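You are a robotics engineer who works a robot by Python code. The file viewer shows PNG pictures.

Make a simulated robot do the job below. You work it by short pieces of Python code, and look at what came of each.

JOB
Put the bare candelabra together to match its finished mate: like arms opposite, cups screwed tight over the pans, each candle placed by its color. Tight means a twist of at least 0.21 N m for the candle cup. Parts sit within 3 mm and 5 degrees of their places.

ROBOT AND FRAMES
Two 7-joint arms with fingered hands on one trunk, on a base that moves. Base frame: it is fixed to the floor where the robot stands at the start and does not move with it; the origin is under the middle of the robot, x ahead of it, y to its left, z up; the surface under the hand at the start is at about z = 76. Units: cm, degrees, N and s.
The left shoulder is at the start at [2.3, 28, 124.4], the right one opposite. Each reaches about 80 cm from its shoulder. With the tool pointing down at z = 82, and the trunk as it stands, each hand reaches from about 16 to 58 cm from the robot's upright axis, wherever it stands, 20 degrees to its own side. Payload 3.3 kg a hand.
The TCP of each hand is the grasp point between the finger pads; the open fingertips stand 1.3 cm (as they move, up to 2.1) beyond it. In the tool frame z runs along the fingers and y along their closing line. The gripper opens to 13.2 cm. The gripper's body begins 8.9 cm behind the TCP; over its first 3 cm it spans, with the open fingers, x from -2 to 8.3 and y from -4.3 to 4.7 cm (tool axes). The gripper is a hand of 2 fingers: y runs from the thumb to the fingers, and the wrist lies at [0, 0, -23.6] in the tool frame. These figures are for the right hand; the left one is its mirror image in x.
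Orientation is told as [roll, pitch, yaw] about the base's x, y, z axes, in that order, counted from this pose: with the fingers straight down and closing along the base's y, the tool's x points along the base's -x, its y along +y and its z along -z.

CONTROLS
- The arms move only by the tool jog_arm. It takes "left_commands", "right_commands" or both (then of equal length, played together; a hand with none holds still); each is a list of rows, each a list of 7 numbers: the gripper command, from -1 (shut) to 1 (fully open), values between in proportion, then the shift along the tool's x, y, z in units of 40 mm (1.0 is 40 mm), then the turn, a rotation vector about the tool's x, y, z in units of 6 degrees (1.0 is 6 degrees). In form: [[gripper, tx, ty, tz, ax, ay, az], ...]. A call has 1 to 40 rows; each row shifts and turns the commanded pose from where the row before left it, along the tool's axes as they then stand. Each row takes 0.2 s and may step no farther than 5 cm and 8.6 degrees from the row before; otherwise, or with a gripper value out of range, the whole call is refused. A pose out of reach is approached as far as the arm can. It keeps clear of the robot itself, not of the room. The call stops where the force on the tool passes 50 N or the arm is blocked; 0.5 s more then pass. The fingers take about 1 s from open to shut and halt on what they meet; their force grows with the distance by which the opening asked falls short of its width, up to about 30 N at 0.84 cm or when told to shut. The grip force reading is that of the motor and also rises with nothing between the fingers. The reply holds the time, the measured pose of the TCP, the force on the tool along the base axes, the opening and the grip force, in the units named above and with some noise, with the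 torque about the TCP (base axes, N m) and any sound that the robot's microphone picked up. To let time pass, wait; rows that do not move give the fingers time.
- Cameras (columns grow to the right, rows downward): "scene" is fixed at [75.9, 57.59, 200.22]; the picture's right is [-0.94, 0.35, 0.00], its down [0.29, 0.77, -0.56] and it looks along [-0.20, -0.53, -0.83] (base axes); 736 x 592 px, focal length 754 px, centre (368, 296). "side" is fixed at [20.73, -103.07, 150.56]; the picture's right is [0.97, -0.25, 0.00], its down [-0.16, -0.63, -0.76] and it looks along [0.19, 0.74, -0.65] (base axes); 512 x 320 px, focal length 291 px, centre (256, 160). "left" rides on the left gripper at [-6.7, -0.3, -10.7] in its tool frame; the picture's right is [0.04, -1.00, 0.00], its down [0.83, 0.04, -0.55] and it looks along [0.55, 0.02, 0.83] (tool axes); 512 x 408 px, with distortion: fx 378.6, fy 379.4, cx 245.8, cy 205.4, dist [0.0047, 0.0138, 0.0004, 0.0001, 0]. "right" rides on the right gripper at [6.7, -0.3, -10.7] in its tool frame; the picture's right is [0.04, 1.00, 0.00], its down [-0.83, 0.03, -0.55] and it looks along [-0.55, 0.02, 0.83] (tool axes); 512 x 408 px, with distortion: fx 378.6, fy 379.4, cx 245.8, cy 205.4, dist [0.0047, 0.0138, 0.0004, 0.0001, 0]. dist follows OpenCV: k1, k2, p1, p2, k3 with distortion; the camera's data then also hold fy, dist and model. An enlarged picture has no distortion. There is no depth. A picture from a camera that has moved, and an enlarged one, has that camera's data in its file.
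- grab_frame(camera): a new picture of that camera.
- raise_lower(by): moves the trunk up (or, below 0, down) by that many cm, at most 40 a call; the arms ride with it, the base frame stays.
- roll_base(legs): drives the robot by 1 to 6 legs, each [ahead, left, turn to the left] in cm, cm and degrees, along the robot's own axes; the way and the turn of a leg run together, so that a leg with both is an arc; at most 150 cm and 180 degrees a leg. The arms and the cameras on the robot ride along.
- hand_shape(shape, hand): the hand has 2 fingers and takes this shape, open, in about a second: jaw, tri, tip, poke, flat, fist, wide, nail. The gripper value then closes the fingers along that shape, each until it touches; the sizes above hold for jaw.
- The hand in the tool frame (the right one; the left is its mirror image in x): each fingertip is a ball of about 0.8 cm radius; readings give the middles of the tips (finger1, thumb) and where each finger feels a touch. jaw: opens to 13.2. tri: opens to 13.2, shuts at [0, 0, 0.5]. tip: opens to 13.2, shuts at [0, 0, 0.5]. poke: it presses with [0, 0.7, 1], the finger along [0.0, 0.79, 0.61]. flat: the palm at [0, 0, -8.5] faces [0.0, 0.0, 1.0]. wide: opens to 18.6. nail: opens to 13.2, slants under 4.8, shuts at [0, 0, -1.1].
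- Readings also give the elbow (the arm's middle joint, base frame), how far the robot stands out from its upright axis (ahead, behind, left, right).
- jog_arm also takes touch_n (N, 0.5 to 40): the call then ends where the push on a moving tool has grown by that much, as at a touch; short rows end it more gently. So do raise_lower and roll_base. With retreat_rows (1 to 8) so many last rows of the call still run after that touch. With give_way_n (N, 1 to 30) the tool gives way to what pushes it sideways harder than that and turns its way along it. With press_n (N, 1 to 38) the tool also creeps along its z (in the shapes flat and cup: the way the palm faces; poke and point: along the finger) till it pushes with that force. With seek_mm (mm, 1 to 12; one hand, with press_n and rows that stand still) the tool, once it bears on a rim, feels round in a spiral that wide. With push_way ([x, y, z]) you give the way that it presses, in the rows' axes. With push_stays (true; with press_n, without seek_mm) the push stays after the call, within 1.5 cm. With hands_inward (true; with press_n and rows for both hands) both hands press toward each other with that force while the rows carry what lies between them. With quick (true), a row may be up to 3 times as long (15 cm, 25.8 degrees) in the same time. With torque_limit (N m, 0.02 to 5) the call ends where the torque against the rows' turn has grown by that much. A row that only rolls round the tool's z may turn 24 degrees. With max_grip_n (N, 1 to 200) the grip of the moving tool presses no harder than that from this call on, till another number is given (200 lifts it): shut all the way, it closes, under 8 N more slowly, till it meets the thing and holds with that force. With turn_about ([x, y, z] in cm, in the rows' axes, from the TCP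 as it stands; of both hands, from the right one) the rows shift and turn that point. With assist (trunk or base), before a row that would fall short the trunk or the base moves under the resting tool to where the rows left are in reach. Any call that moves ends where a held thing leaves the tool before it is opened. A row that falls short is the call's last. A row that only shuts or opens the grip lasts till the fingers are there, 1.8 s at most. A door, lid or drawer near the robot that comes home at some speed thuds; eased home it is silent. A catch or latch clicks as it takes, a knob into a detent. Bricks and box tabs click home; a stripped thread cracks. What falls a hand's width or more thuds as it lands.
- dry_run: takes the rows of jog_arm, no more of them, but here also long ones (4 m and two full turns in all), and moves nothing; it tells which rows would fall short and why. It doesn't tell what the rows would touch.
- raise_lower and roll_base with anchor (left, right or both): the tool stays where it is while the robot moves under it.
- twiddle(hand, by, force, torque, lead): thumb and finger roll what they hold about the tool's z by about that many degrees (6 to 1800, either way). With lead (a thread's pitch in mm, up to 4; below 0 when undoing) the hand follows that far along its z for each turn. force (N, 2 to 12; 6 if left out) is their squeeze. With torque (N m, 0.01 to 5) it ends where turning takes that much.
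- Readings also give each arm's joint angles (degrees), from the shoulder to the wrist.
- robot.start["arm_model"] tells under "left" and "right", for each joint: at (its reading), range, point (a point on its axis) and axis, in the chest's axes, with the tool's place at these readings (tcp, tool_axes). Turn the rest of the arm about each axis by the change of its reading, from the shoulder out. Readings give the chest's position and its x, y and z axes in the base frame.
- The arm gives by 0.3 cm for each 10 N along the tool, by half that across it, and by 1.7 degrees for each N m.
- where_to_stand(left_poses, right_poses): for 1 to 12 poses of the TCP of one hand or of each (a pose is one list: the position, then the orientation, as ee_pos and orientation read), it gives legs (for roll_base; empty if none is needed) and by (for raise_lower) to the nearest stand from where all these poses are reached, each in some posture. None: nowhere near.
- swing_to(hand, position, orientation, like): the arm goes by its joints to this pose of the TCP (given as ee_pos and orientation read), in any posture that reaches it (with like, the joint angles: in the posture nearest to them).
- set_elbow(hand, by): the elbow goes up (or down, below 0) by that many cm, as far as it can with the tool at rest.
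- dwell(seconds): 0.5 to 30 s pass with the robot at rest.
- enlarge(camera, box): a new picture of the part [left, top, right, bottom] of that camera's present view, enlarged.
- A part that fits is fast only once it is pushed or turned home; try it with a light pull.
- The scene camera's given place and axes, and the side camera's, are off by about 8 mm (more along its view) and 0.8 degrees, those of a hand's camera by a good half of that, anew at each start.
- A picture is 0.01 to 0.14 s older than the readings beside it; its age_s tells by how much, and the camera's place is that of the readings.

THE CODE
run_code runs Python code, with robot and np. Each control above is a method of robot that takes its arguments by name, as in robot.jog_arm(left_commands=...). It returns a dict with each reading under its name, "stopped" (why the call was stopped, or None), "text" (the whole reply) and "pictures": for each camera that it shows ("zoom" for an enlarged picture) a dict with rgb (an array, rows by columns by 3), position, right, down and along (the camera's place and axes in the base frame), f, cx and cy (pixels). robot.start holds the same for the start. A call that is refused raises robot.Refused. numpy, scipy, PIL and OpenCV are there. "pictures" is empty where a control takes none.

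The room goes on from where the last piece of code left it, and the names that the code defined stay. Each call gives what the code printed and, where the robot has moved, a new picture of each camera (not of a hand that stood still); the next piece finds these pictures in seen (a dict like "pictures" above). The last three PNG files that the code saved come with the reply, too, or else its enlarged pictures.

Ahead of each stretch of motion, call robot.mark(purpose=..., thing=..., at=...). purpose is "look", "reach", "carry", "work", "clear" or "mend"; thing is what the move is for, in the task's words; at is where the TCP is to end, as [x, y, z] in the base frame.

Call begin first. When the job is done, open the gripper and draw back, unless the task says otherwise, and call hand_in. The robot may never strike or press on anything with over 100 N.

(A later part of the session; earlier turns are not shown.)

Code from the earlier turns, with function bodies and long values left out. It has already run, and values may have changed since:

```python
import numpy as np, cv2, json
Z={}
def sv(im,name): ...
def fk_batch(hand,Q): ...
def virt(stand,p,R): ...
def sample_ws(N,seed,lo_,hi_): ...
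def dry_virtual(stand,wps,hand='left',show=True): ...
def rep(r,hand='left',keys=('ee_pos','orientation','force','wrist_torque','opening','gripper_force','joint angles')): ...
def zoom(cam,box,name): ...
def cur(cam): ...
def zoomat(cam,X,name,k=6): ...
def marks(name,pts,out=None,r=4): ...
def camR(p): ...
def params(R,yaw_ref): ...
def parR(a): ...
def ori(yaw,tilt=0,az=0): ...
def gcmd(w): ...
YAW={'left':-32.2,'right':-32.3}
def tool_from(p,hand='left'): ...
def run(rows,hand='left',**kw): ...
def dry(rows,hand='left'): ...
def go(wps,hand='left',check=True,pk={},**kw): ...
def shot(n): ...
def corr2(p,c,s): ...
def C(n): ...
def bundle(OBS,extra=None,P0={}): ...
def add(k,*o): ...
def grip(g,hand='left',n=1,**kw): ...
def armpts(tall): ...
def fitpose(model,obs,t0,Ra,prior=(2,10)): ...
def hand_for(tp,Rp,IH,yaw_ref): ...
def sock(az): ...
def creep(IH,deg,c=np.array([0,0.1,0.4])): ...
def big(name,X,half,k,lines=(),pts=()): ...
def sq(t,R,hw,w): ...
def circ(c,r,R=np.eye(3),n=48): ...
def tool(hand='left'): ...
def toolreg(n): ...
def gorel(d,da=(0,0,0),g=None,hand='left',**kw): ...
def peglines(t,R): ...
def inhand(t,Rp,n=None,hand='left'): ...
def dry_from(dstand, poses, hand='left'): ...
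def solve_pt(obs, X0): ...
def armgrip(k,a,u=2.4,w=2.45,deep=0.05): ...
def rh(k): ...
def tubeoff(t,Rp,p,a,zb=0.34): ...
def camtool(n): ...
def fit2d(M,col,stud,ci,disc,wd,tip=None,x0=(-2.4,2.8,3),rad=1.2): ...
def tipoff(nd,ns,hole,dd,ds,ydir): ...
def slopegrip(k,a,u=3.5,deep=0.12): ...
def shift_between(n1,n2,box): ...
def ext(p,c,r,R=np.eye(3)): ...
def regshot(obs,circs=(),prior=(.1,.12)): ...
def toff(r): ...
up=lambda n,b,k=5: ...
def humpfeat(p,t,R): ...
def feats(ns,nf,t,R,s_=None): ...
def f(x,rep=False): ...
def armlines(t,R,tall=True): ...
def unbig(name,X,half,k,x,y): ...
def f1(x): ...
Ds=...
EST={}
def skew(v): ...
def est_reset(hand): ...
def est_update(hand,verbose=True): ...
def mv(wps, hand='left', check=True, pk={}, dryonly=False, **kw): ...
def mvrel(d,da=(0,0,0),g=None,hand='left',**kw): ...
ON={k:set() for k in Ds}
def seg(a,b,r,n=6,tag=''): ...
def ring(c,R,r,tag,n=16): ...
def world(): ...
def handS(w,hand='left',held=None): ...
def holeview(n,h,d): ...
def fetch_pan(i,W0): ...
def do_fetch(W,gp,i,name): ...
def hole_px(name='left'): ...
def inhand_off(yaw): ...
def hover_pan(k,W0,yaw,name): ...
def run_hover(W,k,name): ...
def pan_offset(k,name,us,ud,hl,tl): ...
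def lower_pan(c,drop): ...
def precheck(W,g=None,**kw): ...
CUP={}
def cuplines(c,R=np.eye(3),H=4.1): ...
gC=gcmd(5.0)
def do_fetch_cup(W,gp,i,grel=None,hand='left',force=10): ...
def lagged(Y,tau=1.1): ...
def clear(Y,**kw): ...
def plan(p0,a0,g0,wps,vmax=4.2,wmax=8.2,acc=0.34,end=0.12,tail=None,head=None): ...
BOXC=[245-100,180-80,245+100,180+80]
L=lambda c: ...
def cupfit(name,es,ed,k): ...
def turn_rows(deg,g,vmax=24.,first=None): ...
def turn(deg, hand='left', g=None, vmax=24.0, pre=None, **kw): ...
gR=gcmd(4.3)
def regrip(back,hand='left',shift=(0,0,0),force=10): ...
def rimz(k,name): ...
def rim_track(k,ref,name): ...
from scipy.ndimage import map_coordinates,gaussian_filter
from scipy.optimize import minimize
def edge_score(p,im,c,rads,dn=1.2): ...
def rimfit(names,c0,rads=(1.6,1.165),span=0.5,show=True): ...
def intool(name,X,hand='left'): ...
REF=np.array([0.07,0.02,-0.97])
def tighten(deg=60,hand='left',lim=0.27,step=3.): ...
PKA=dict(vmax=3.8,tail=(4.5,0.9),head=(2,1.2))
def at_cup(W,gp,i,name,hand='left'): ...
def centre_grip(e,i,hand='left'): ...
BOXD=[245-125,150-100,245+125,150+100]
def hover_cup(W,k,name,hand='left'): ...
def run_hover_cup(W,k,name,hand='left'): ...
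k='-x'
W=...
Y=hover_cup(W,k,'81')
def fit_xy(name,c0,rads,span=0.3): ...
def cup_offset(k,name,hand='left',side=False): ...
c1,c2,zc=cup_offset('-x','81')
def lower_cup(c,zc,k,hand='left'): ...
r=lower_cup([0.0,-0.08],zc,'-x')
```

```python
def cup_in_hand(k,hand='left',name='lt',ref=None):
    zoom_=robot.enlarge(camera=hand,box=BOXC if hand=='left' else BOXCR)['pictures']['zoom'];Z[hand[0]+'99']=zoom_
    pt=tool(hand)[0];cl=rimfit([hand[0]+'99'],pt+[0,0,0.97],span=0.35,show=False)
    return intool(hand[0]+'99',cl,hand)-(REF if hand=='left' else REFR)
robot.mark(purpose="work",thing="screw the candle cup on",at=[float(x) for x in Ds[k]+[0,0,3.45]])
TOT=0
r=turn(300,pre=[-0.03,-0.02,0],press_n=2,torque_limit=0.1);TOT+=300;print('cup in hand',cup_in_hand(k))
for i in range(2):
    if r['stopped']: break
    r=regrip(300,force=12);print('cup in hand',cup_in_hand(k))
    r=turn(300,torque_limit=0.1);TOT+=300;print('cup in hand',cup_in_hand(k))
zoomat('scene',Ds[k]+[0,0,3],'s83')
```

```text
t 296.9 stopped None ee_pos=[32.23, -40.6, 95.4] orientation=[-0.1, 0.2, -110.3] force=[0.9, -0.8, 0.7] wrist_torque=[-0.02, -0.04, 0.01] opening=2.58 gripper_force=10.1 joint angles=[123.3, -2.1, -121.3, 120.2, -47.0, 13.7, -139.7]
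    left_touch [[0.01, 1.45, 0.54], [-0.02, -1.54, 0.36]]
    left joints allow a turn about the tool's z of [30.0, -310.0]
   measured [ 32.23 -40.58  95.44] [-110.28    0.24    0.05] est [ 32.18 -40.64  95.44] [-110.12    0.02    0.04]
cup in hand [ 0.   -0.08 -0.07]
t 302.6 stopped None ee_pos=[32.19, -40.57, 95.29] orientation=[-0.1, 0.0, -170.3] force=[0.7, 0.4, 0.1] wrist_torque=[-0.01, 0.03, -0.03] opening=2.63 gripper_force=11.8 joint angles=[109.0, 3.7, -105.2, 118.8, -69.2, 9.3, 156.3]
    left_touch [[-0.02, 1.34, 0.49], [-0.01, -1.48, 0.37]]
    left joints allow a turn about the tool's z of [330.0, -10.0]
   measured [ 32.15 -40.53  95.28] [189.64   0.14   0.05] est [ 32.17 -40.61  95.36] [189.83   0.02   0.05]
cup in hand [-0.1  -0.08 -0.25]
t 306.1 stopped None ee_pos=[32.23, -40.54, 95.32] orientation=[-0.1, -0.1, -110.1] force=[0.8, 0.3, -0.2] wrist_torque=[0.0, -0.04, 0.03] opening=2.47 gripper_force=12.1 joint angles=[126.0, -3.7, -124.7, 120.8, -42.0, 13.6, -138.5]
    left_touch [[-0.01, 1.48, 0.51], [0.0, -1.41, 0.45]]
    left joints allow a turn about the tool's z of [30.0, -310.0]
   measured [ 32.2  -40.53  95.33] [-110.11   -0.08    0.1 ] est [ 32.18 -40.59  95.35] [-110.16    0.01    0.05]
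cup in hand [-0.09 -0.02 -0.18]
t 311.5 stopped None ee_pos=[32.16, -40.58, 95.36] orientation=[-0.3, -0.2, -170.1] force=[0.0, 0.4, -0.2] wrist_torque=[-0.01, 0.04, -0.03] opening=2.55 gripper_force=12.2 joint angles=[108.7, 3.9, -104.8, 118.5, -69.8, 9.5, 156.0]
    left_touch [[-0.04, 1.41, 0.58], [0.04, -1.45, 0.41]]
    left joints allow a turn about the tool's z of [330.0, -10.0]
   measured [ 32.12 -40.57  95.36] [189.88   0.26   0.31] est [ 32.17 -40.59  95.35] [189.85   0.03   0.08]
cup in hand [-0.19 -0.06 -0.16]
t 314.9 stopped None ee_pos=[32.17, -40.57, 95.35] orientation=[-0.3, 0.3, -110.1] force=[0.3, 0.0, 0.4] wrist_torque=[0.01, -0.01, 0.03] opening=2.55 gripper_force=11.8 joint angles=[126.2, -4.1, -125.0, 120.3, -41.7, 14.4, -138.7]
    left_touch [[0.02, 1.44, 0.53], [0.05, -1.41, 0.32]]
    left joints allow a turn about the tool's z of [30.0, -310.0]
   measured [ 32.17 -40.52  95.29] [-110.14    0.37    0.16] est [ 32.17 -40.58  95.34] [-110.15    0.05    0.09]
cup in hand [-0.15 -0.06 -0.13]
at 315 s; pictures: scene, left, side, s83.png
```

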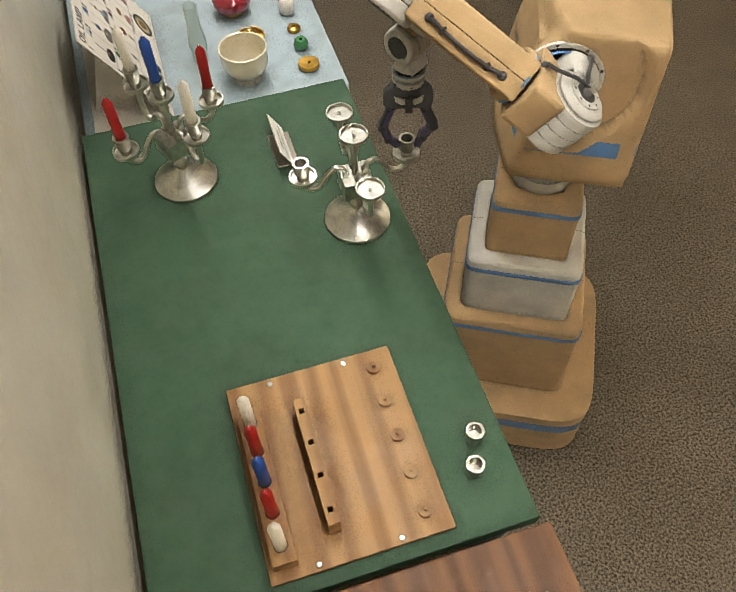

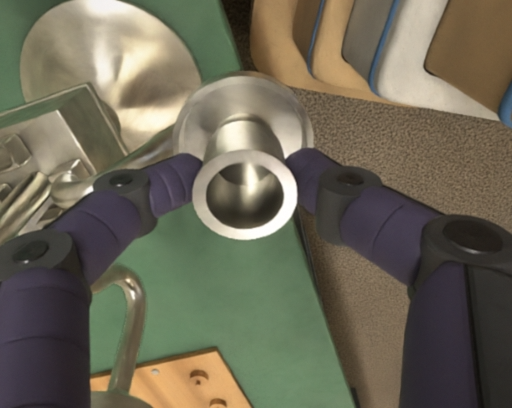

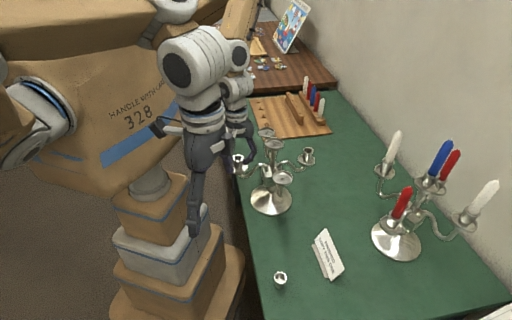

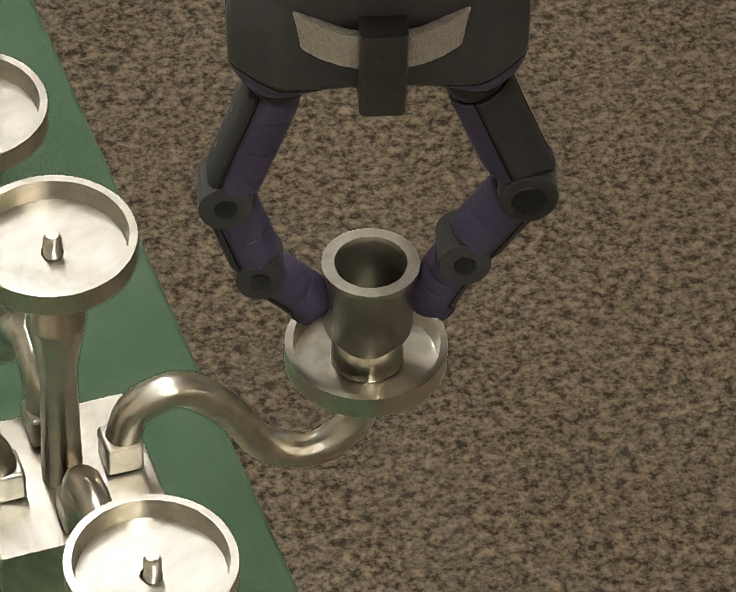

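```python
r=regrip(300,shift=[-0.1,-0.03,0.0],force=14);print('cup in hand',cup_in_hand(k))
r=turn(255,torque_limit=0.08);TOT+=255;print('cup in hand',cup_in_hand(k),TOT)
zoomat('scene',Ds[k]+[0,0,3],'s84')
```

```text
t 320.7 stopped None ee_pos=[32.16, -40.64, 95.35] orientation=[-0.3, -0.3, -170.2] force=[0.8, -0.2, 0.0] wrist_torque=[0.01, 0.01, -0.03] opening=2.51 gripper_force=14.2 joint angles=[108.6, 3.6, -104.9, 118.5, -69.6, 9.3, 156.2]
    left_touch [[0.03, 1.57, 0.54], [0.07, -1.42, 0.34]]
    left joints allow a turn about the tool's z of [330.0, -10.0]
   measured [ 32.16 -40.64  95.33] [189.75   0.25   0.31] est [ 32.09 -40.61  95.34] [189.83   0.07   0.11]
cup in hand [-0.05 -0.01 -0.11]
t 323.8 stopped stopped in row 13 (left hand): the torque grew by the amount asked; the commanded pose is now the measured one ee_pos=[32.22, -40.55, 95.29] orientation=[0.1, 0.0, -49.6] force=[0.4, -1.2, 0.1] wrist_torque=[0.02, 0.01, 0.0] opening=2.56 gripper_force=14.2 joint angles=[122.0, -1.6, -120.2, 120.4, -48.8, 12.7, -79.1]
    left_touch [[0.0, 1.47, 0.51], [-0.01, -1.4, 0.36]]
    left joints allow a turn about the tool's z of [90.0, -250.0]
    stopped in row 13 (left hand) the torque grew by the amount asked; the commanded pose is now the measured one
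   measured [ 32.2  -40.59  95.32] [-49.61   0.05  -0.09] est [ 32.11 -40.61  95.33] [-49.54   0.07   0.09]
cup in hand [-0.04  0.04  0.02] 1155
at 324 s; pictures: scene, left, side, s84.png
```

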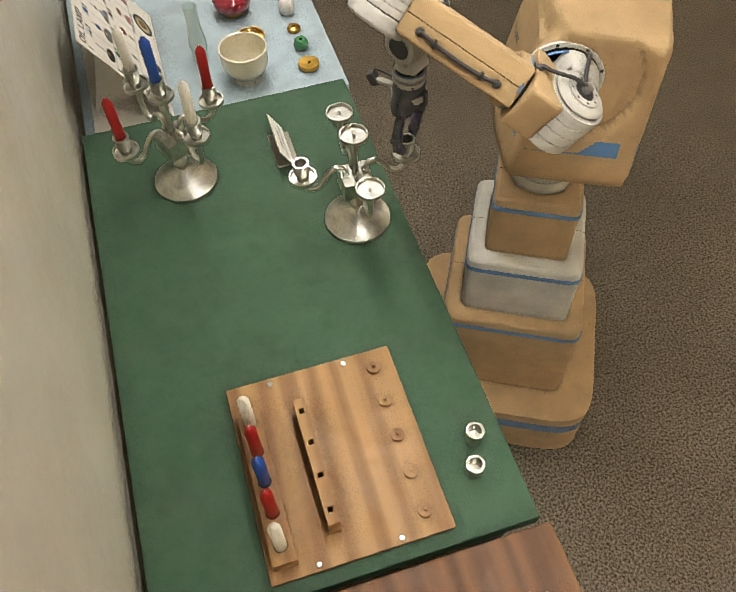

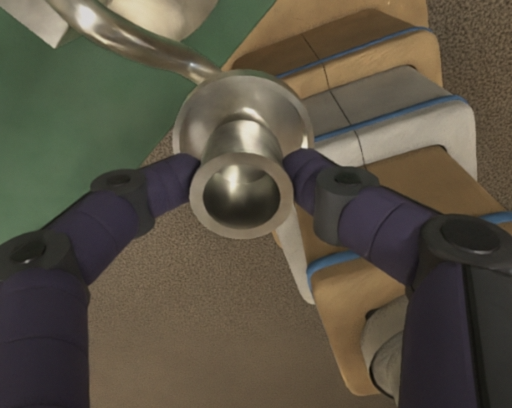

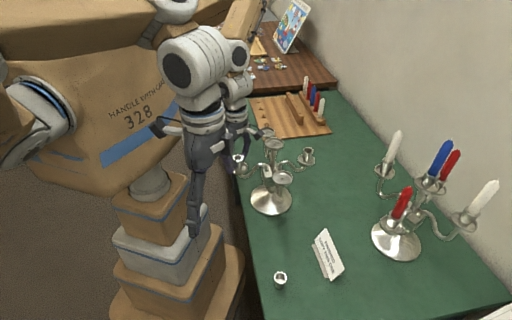

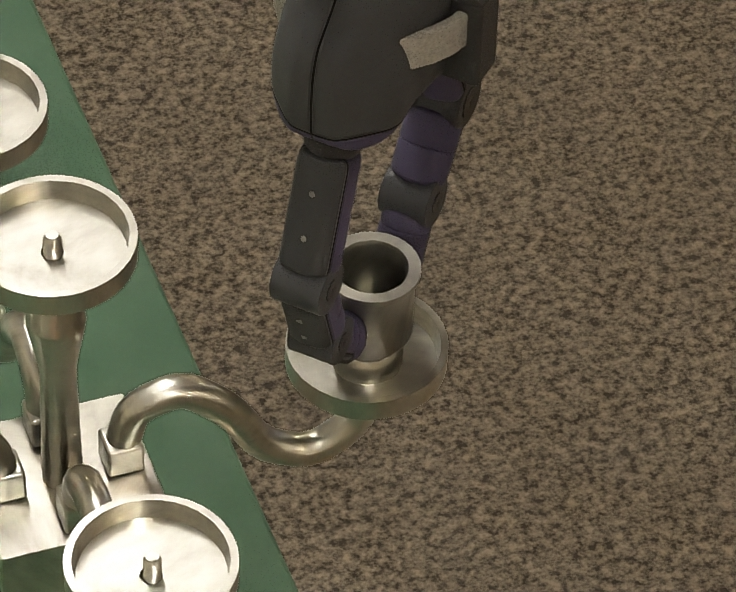

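```python
def regrip_tight(back,k,hand='left',shift=(0,0,0),step=3.5,deg=84,lim=0.265):
    r=regrip(back,hand,shift=shift,force=200);e=cup_in_hand(k,hand);print('cup in hand',e)
    if abs(e[0])>0.15: print('not centred');return r
    r=tighten(deg,hand,lim,step);print('cup in hand',cup_in_hand(k,hand));return r
pm=tool('left')[0];EST['left'][0]=(EST['left'][0]+2*pm)/3
r=regrip_tight(80,k)
zoomat('scene',Ds[k]+[0,0,3],'s85')
```

```text
t 327.7 stopped None ee_pos=[32.23, -40.52, 95.31] orientation=[0.1, -0.1, 30.4] force=[-0.7, -0.6, -0.7] wrist_torque=[0.02, 0.0, 0.01] opening=2.69 gripper_force=13.9 joint angles=[117.7, 0.8, -115.1, 119.9, -56.0, 11.7, -0.8]
    left_touch [[-0.09, 1.55, 0.37], [0.04, -1.44, 0.42]]
    left joints allow a turn about the tool's z of [170.0, -170.0]
   measured [ 32.16 -40.58  95.34] [30.36  0.11  0.07] est [ 32.17 -40.6   95.33] [30.41  0.07  0.09]
cup in hand [-0.16  0.03  0.07]
not centred
at 328 s; pictures: scene, left, side, s85.png
```

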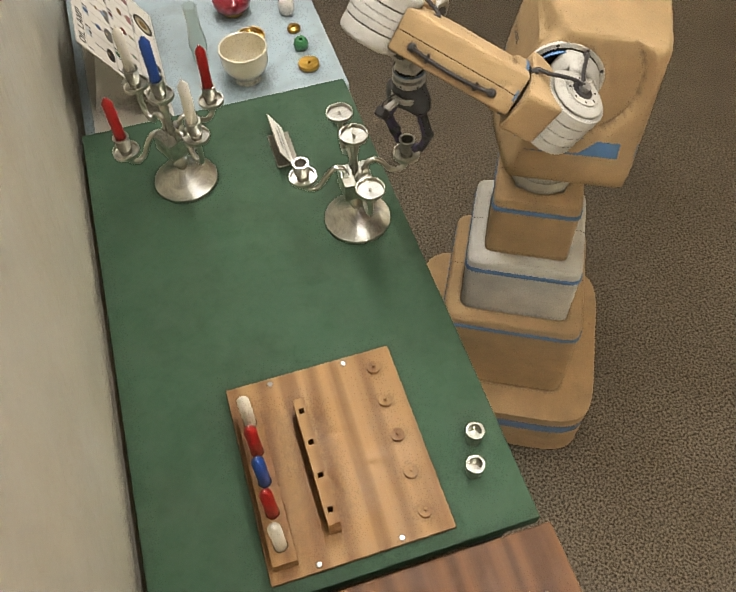

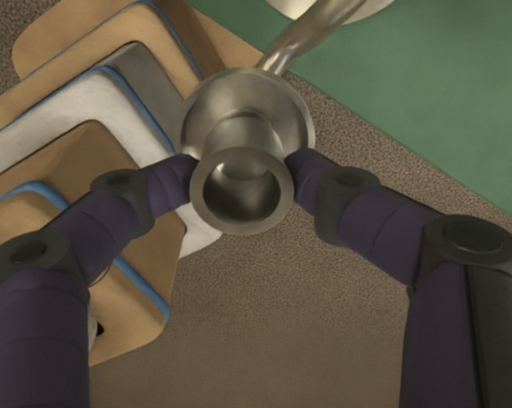

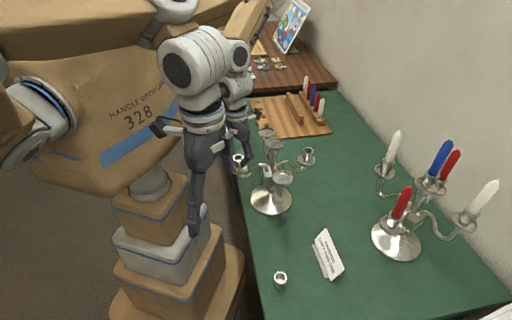

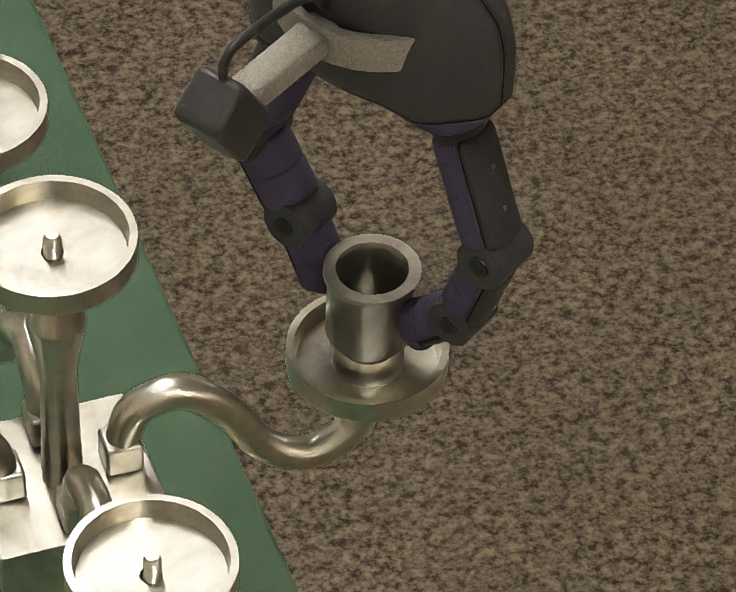

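```python
REF=np.array([0.01,0.02,-0.97])
r=grip(-1,max_grip_n=29);toff(r);print('cup in hand',cup_in_hand(k))
if r['left_gripper_force']>24:
    r=tighten(84,'left',0.265,3.5);print('cup in hand',cup_in_hand(k))
```

```text
t 328.0 stopped None ee_pos=[32.22, -40.52, 95.32] orientation=[0.1, -0.1, 30.4] force=[-0.5, -0.2, -0.2] wrist_torque=[-0.05, 0.01, -0.01] opening=2.68 gripper_force=13.5 joint angles=[117.7, 0.8, -115.1, 119.9, -56.0, 11.7, -0.8]
    left_mean force [-0.31, 0.31, -0.17]
    left_touch [[-0.13, 1.5, 0.4], [0.05, -1.35, 0.43]]
    right_mean force [0.0, 0.23, -0.28]
    left joints allow a turn about the tool's z of [170.0, -170.0]
  touch offset x,z [-0.04 -0.01]
cup in hand [-0.13  0.01  0.05]
at 328 s; pictures: scene, side, 1144_zoom.png
```

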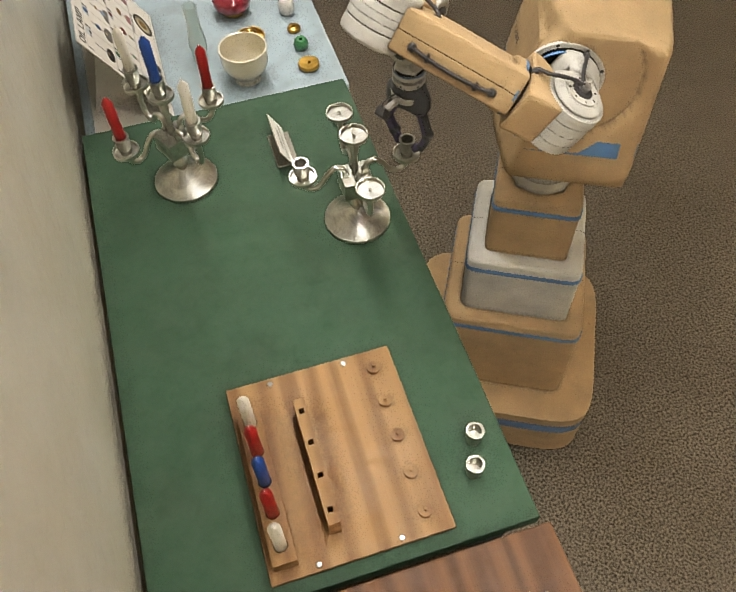

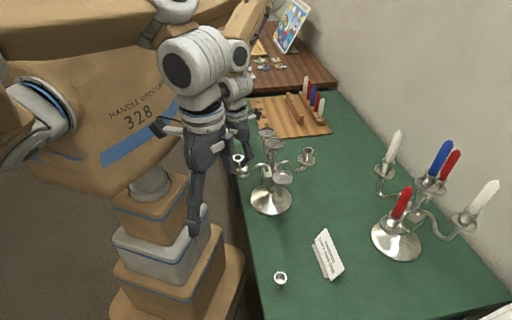

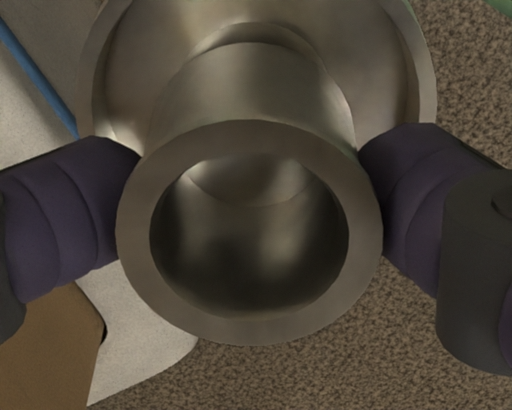

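```python
p0,a0,_=EST['left'];d=parR(a0)@np.array([-0.11,0,0.27])
r=grip(gcmd(3.6))
r=mv([(p0+d,a0,gcmd(3.6))],pk=dict(vmax=0.4))
r=grip(-1,max_grip_n=28);toff(r);e=cup_in_hand(k);print('cup in hand',e)
if r['left_gripper_force']>24 and abs(e[0])<0.15:
    r=tighten(84,'left',0.265,3.5);print('cup in hand',cup_in_hand(k))
```

```text
t 329.3 stopped None ee_pos=[32.24, -40.53, 95.34] orientation=[0.1, -0.1, 30.4] force=[-0.4, -0.4, -0.1] wrist_torque=[0.0, 0.02, -0.03] opening=3.53 gripper_force=0.1 joint angles=[117.7, 0.8, -115.1, 120.0, -56.0, 11.7, -0.8]
    left_mean force [-0.37, 0.06, -0.2]
    right_mean force [0.08, -0.25, 0.07]
    left joints allow a turn about the tool's z of [170.0, -170.0]
t 330.2 stopped None ee_pos=[32.37, -40.5, 95.12] orientation=[0.1, -0.1, 30.4] force=[-0.3, 0.0, -0.4] wrist_torque=[0.01, -0.03, -0.02] opening=3.56 gripper_force=0.1 joint angles=[117.3, 0.9, -115.5, 120.0, -55.9, 11.2, -1.0]
    left joints allow a turn about the tool's z of [170.0, -170.0]
   measured [ 32.29 -40.45  95.1 ] [30.33  0.14  0.02] est [ 32.27 -40.52  95.07] [30.38  0.08  0.08]
   rows 3 miss [0.03 0.09 0.04] [-0.08  0.06 -0.07]
t 331.5 stopped None ee_pos=[32.42, -40.54, 94.94] orientation=[0.1, -0.2, 30.4] force=[1.9, -0.1, -0.6] wrist_torque=[-0.01, -0.04, -0.02] opening=2.59 gripper_force=28.5 joint angles=[117.3, 0.9, -115.5, 120.0, -55.9, 11.1, -1.0]
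    left_mean force [0.72, 0.16, 0.13]
    left_touch [[0.08, 1.33, 0.37], [0.15, -1.47, 0.42]]
    right_mean force [-0.04, -0.17, 0.21]
    left joints allow a turn about the tool's z of [170.0, -170.0]
  touch offset x,z [0.08 0.  ]
cup in hand [ 0.22 -0.08 -0.2 ]
at 332 s; pictures: scene, left, side, 1155_zoom.png
```

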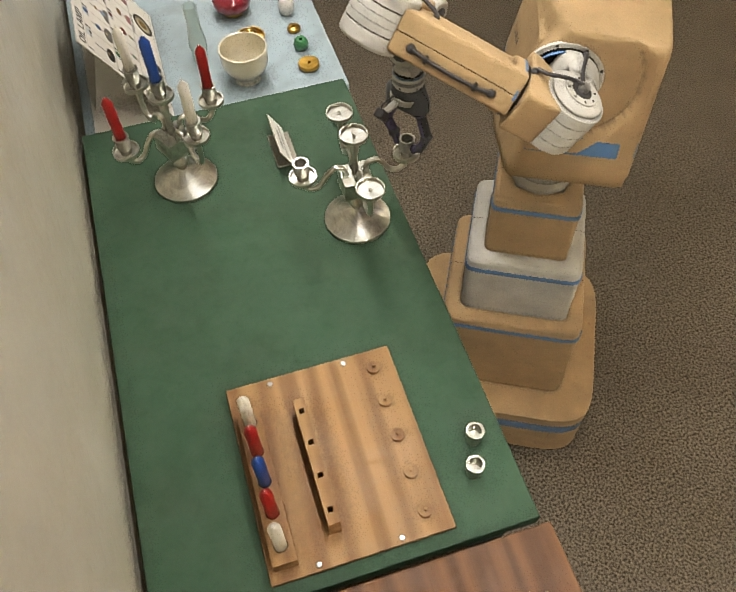

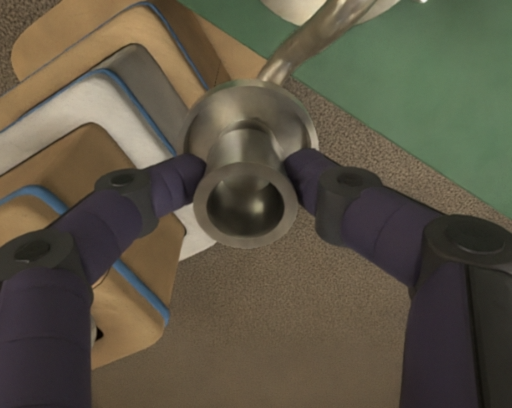

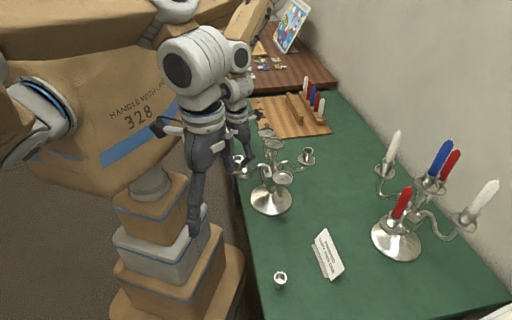

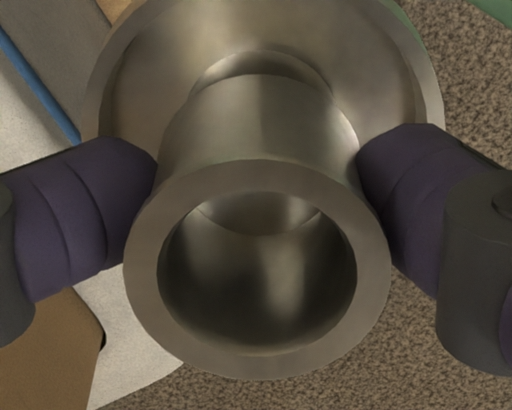

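```python
p0,a0,_=EST['left'];d=parR(a0)@np.array([0.2,0,0])
r=mv([(p0+d,a0,-1)],pk=dict(vmax=0.2));toff(r);e=cup_in_hand(k);print('cup in hand',e)
```

```text
t 332.5 stopped None ee_pos=[32.41, -40.53, 95.08] orientation=[0.0, -0.2, 30.4] force=[5.9, -0.2, -0.5] wrist_torque=[0.03, 0.02, 0.02] opening=2.55 gripper_force=27.9 joint angles=[117.3, 0.6, -115.4, 119.8, -56.0, 11.1, -0.8]
    left_touch [[0.07, 1.42, 0.42], [0.11, -1.49, 0.46]]
    left joints allow a turn about the tool's z of [170.0, -170.0]
   measured [ 32.41 -40.49  95.06] [30.37  0.15 -0.16] est [ 32.17 -40.59  95.07] [30.38  0.08  0.06]
   rows 4 miss [ 0.32  0.13 -0.01] [-0.02  0.07 -0.24]
  touch offset x,z [0.06 0.05]
cup in hand [ 0.23 -0.08 -0.19]
at 333 s; pictures: scene, side, 1162_zoom.png
```

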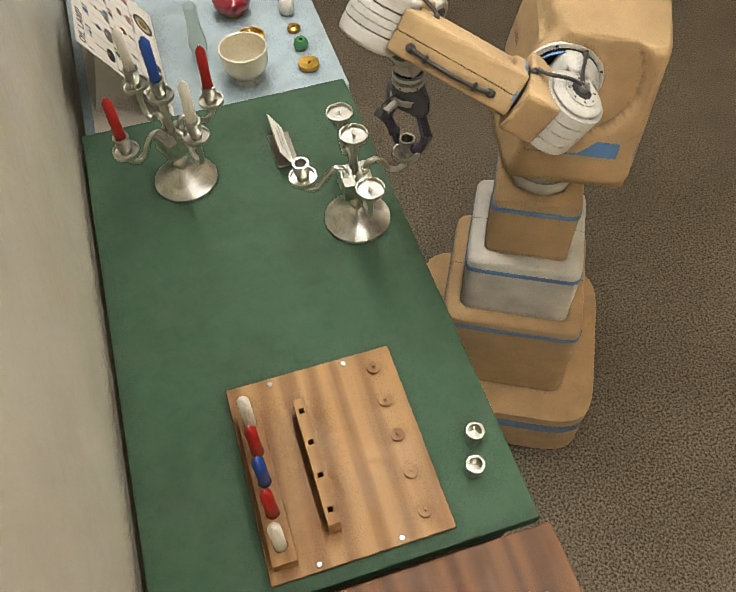

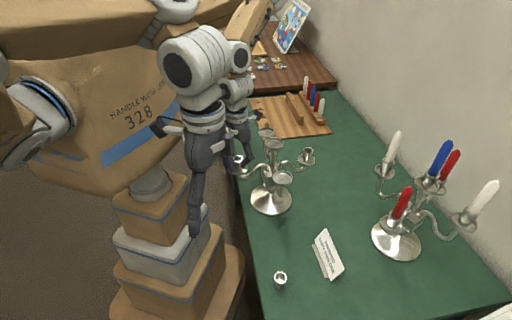

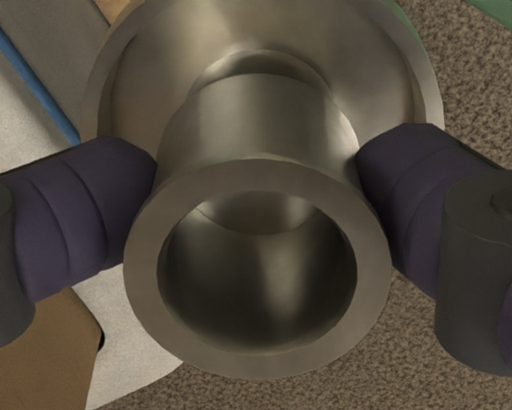

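```python
r=tighten(70,'left',0.265,3.5);toff(r);print('cup in hand',cup_in_hand(k))
zoomat('scene',Ds[k]+[0,0,3],'s86')
```

```text
t 334.0 stopped stopped in row 4 (left hand): the torque grew by the amount asked; the commanded pose is now the measured one ee_pos=[32.62, -40.47, 95.0] orientation=[0.1, -0.9, 20.0] force=[3.4, 1.7, 0.3] wrist_torque=[-0.01, 0.03, 0.18] opening=2.54 gripper_force=27.7 joint angles=[117.7, 0.2, -116.1, 119.5, -55.8, 11.3, -11.2]
    left_touch [[0.13, 1.45, 0.37], [0.21, -1.57, 0.35]]
    left joints allow a turn about the tool's z of [160.0, -190.0]
    stopped in row 4 (left hand) the torque grew by the amount asked; the commanded pose is now the measured one
   turned 10.335741929137182 [array([ 32.61, -40.45,  95.06]), array([20.04,  0.44, -0.71])]
  touch offset x,z [ 0.18 -0.02]
cup in hand [ 0.4  -0.04 -0.23]
at 334 s; pictures: scene, left, side, s86.png
```

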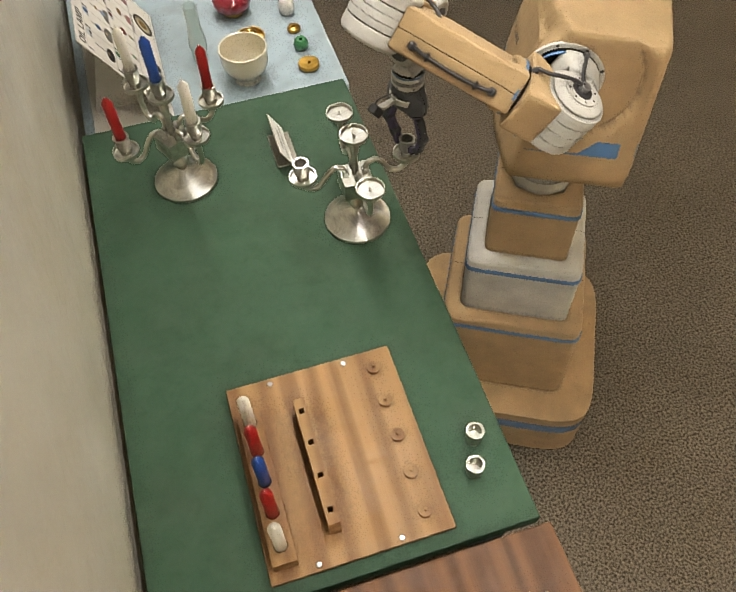

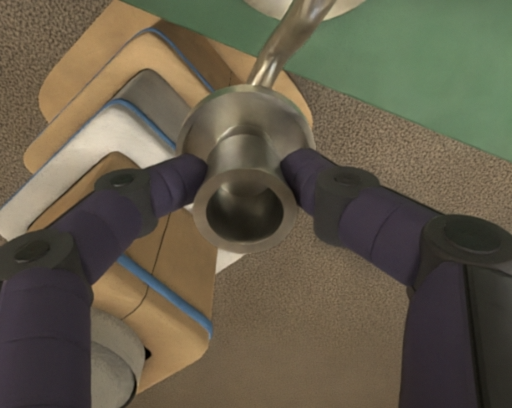

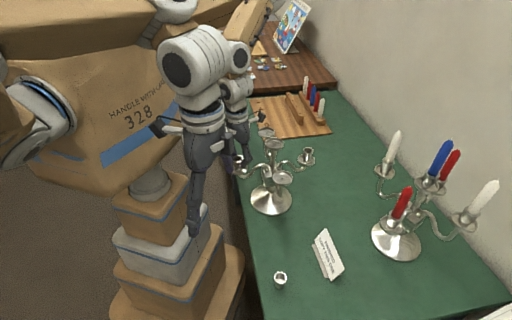

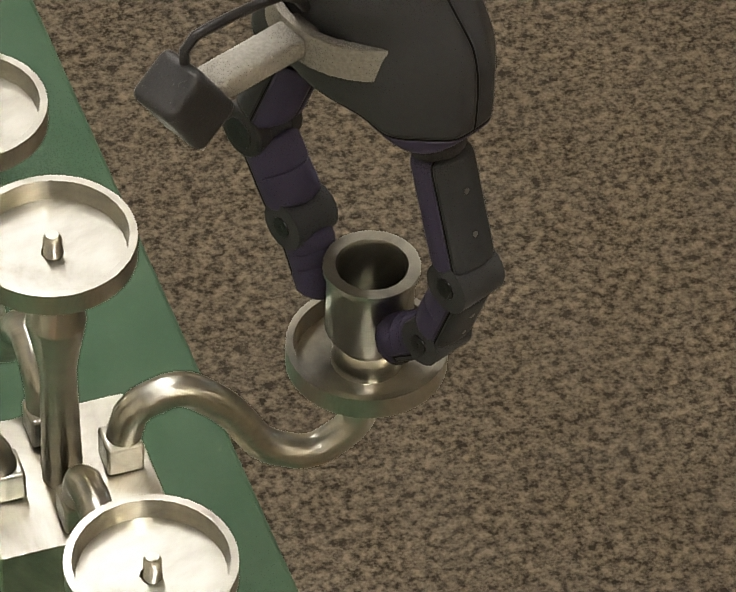

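```python
gN=gcmd(3.6)
def centre_open(k,yaw,hand='left',dz=-0.2,tol=0.05,tries=3):
    for i in range(tries):
        p0,a0,_=EST[hand];e=(cup_in_hand(k,hand)+cup_in_hand(k,hand))/2;print('cup in hand',e)
        if i>0 and abs(e[0])<tol and abs(e[1])<0.15: break
        if i==0 and abs(e[0])<tol and abs(e[1])<0.15 and abs(yaw-a0[0])<3 and abs(e[2]-dz)<0.2: break
        if i==tries-1: break
        d=parR(a0)@((e-[0,0,dz])*([1,1,1] if i==0 else [1,0.5,0]))
        mv([(p0+d,ori(yaw),gN)],hand,pk=dict(vmax=0.4))
    return e
r=grip(gN);YAW['left']=20;est_reset('left');print(EST['left'][:2])
e=centre_open(k,10)
```

```text
t 335.3 stopped None ee_pos=[32.55, -40.67, 94.99] orientation=[0.1, -0.6, 19.6] force=[-0.2, 0.4, -0.1] wrist_torque=[-0.03, 0.01, -0.01] opening=3.78 gripper_force=0.2 joint angles=[117.7, 0.1, -116.0, 119.5, -55.6, 11.3, -11.5]
    left_mean force [1.17, 0.63, 0.05]
    right_mean force [0.24, 0.11, -0.12]
    left joints allow a turn about the tool's z of [160.0, -190.0]
[array([ 32.47, -40.6 ,  94.97]), array([19.58,  0.33, -0.54])]
cup in hand [ 0.21 -0.04 -0.28]
t 336.4 stopped None ee_pos=[32.29, -40.67, 95.09] orientation=[0.0, -0.2, 10.0] force=[-0.5, 1.0, 0.1] wrist_torque=[0.02, 0.01, 0.04] opening=3.85 gripper_force=0.1 joint angles=[118.1, 0.0, -116.3, 119.6, -54.8, 11.5, -20.9]
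    left joints allow a turn about the tool's z of [150.0, -190.0]
   measured [ 32.27 -40.65  95.07] [10.03  0.06 -0.22] est [ 32.28 -40.68  95.06] [10.02  0.03 -0.11]
   rows 4 miss [-0.02  0.06  0.01] [ 0.03  0.06 -0.22]
cup in hand [ 0.1  -0.01 -0.15]
t 337.0 stopped None ee_pos=[32.15, -40.83, 94.98] orientation=[-0.3, 0.0, 9.9] force=[0.9, -1.0, 0.3] wrist_torque=[-0.02, 0.01, 0.04] opening=3.85 gripper_force=0.1 joint angles=[118.0, 0.2, -116.1, 119.9, -54.7, 11.1, -20.8]
    left joints allow a turn about the tool's z of [150.0, -190.0]
   measured [ 32.15 -40.82  95.04] [ 9.96 -0.31 -0.11] est [ 32.17 -40.75  95.05] [ 9.99 -0.11 -0.04]
   rows 2 miss [-0.03 -0.12 -0.03] [-0.04 -0.31 -0.11]
cup in hand [-0.03  0.06 -0.12]
at 337 s; pictures: scene, left, side, 1186_zoom.png, 1192_zoom.png, 1194_zoom.png
```

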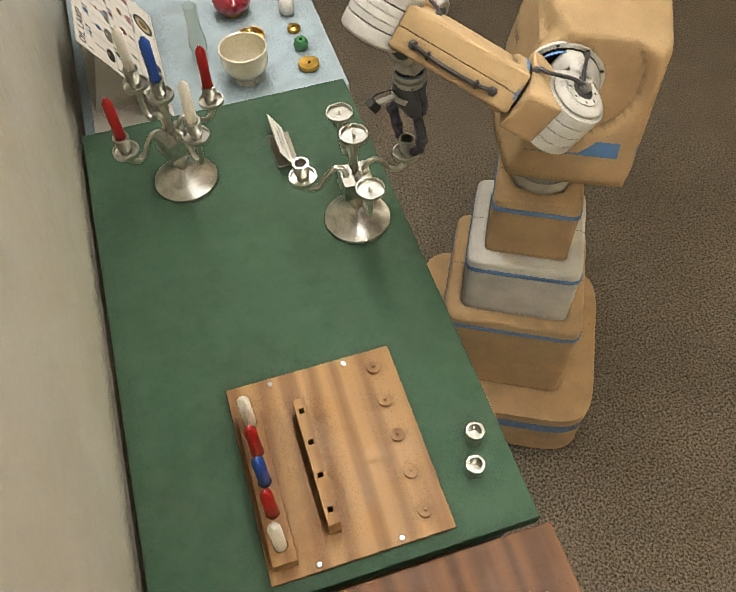

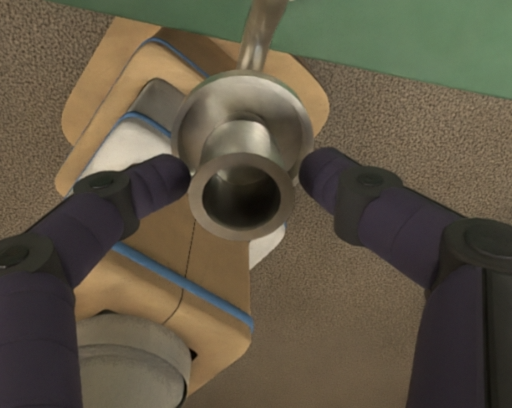

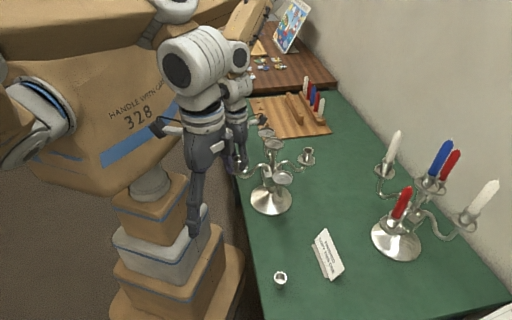

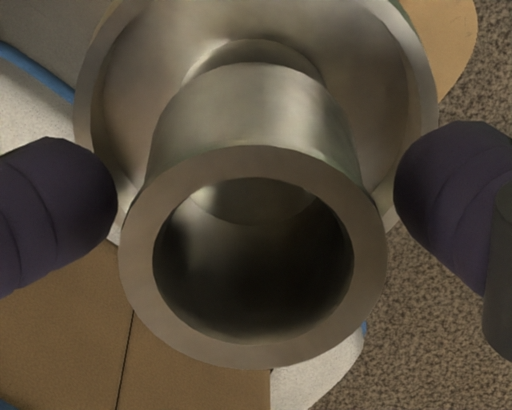

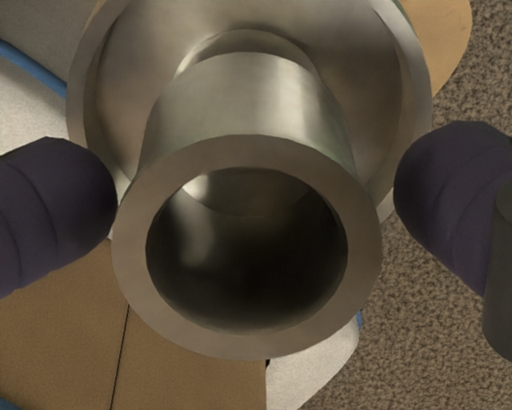

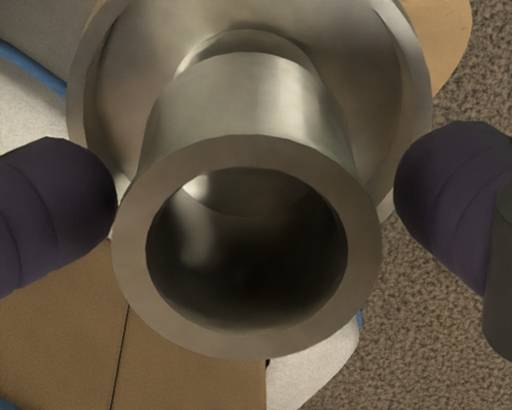

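```python
r=grip(-1,max_grip_n=29);toff(r);e=cup_in_hand(k);print('cup in hand',e)
if r['left_gripper_force']>24 and abs(e[0])<0.15:
    r=tighten(30,'left',0.275,2.0);toff(r);print('cup in hand',cup_in_hand(k))
```

```text
t 338.5 stopped None ee_pos=[32.18, -40.8, 95.09] orientation=[-0.3, 0.0, 10.0] force=[-0.5, 0.8, -0.4] wrist_torque=[-0.01, 0.01, 0.01] opening=2.41 gripper_force=28.8 joint angles=[117.9, 0.2, -116.2, 119.8, -54.7, 11.1, -20.7]
    left_mean force [0.04, 0.21, -0.05]
    left_touch [[0.02, 1.47, 0.54], [-0.02, -1.35, 0.33]]
    right_mean force [-0.02, 0.03, 0.15]
    left joints allow a turn about the tool's z of [150.0, -190.0]
  touch offset x,z [-0.01  0.03]
cup in hand [-0.02  0.06 -0.19]
t 341.1 stopped stopped in row 7 (left hand): the torque grew by the amount asked; the commanded pose is now the measured one ee_pos=[32.21, -40.55, 95.1] orientation=[0.2, 0.2, -0.5] force=[0.8, 3.2, -0.3] wrist_torque=[0.06, -0.01, 0.27] opening=2.41 gripper_force=28.7 joint angles=[118.3, 0.1, -116.7, 119.6, -54.1, 11.9, -31.6]
    left_touch [[-0.08, 1.61, 0.61], [0.11, -1.39, 0.29]]
    left joints allow a turn about the tool's z of [140.0, -210.0]
    stopped in row 7 (left hand) the torque grew by the amount asked; the commanded pose is now the measured one
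   turned 10.525368158377027 [array([ 32.17, -40.54,  95.04]), array([-0.54,  0.24,  0.24])]
  touch offset x,z [0.01 0.04]
cup in hand [-0.04  0.07 -0.23]
at 341 s; pictures: scene, left, side, 1199_zoom.png, 1204_zoom.png
```

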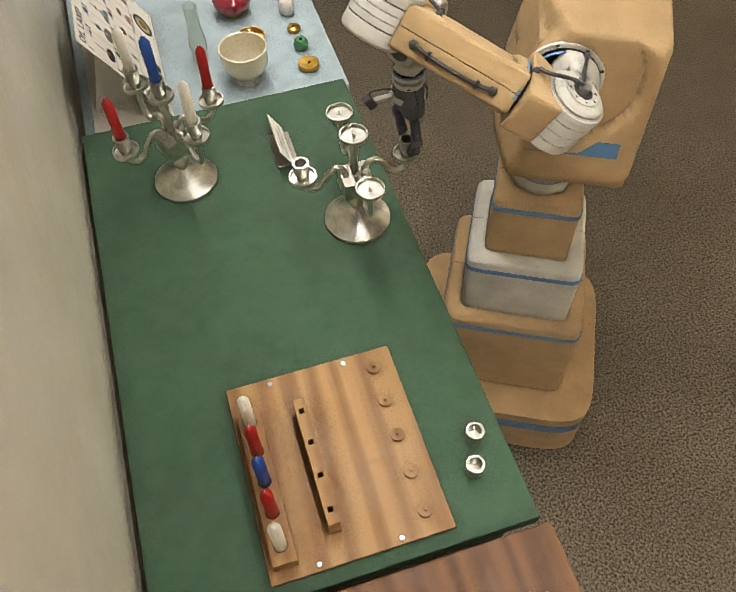

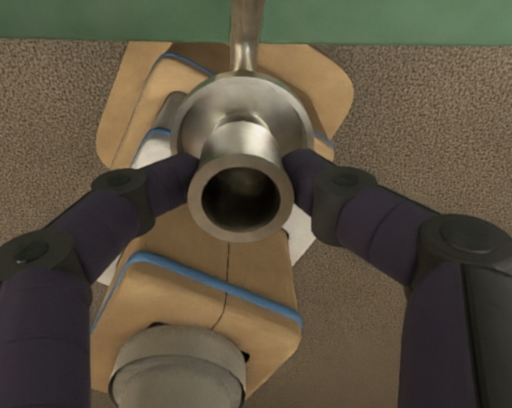

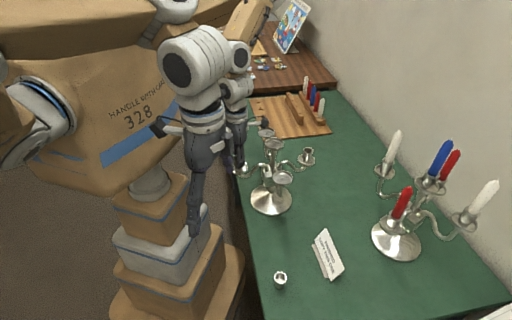

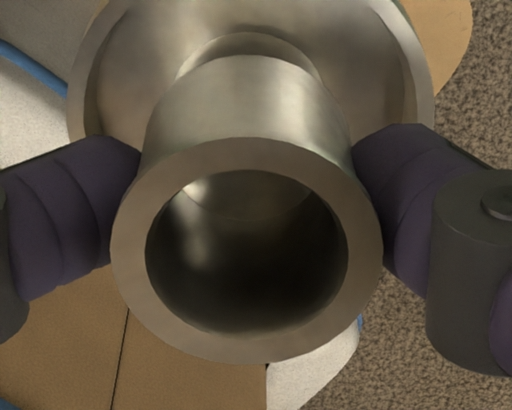

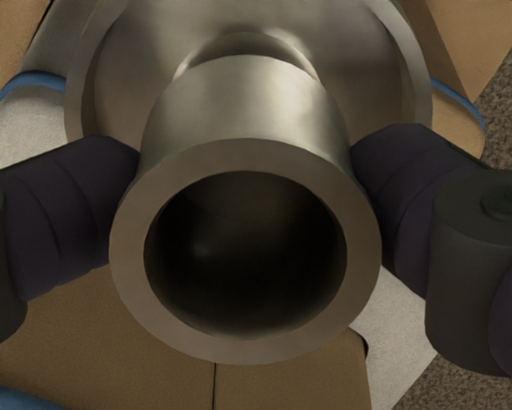

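```python
ON['-x'].add('cup')
robot.mark(purpose="clear",thing="the tightened cup",at=[float(x) for x in EST['left'][0]+[0,0,5]])
r=grip(gR);YAW['left']=0;est_reset('left');p0,a0,_=EST['left'];EST['left'][1][1:]*=0.7;print(p0,a0)
gp=CUP[3]-[0,0,0.9]
W=[(p0+[0,0,2.2],ori(1),gC),(p0+[1.2,1.5,5.6],ori(10),gC),([42.5,-29.5,102],ori(34),gC),([49.5,-19,93.5],ori(55),gC),([48.5,-5,86],ori(75),gC),(gp+[1.2,-3,5.6],ori(90),gC),(gp+[0,0,3.9],ori(95),gC),(gp+[0,0,2.0],ori(95),gC),(gp,ori(95),gcmd(4.6))]
Y=mv(W,dryonly=True,pk=PKA)
if Y is not None: clear(Y,n=6)
```

```text
t 342.2 stopped None ee_pos=[32.2, -40.57, 95.12] orientation=[0.0, 0.2, -1.0] force=[0.4, 0.1, 0.4] wrist_torque=[-0.01, 0.01, 0.02] opening=4.36 gripper_force=0.0 joint angles=[118.4, 0.2, -116.7, 119.8, -54.0, 11.7, -32.0]
    left_mean force [0.05, 0.88, -0.03]
    right_mean force [-0.09, 0.02, 0.0]
    left joints allow a turn about the tool's z of [140.0, -210.0]
[ 32.18 -40.53  95.09] [-1.02  0.07  0.12]
29 rows ok
   clearance [('cup-x', (0.53, 'tip', 0.0)), ('bcup3', (0.71, 'tip', 29.0)), ('pan-x', (1.23, 'tip', 0.0)), ('pan0', (1.75, 'distal', 6.1)), ('bcup4', (2.44, 'mid', 29.0)), ('pan+y', (2.93, 'tip', 9.3))]
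   clearance [('cup-x', (0.53, 'tip', 0.0)), ('bcup3', (0.71, 'tip', 32.0)), ('pan-x', (1.23, 'tip', 0.0)), ('pan0', (1.65, 'distal', 7.1)), ('pan+y', (2.37, 'tip', 10.3)), ('bcup4', (2.45, 'mid', 32.0))]
at 342 s; pictures: scene, left, side
```

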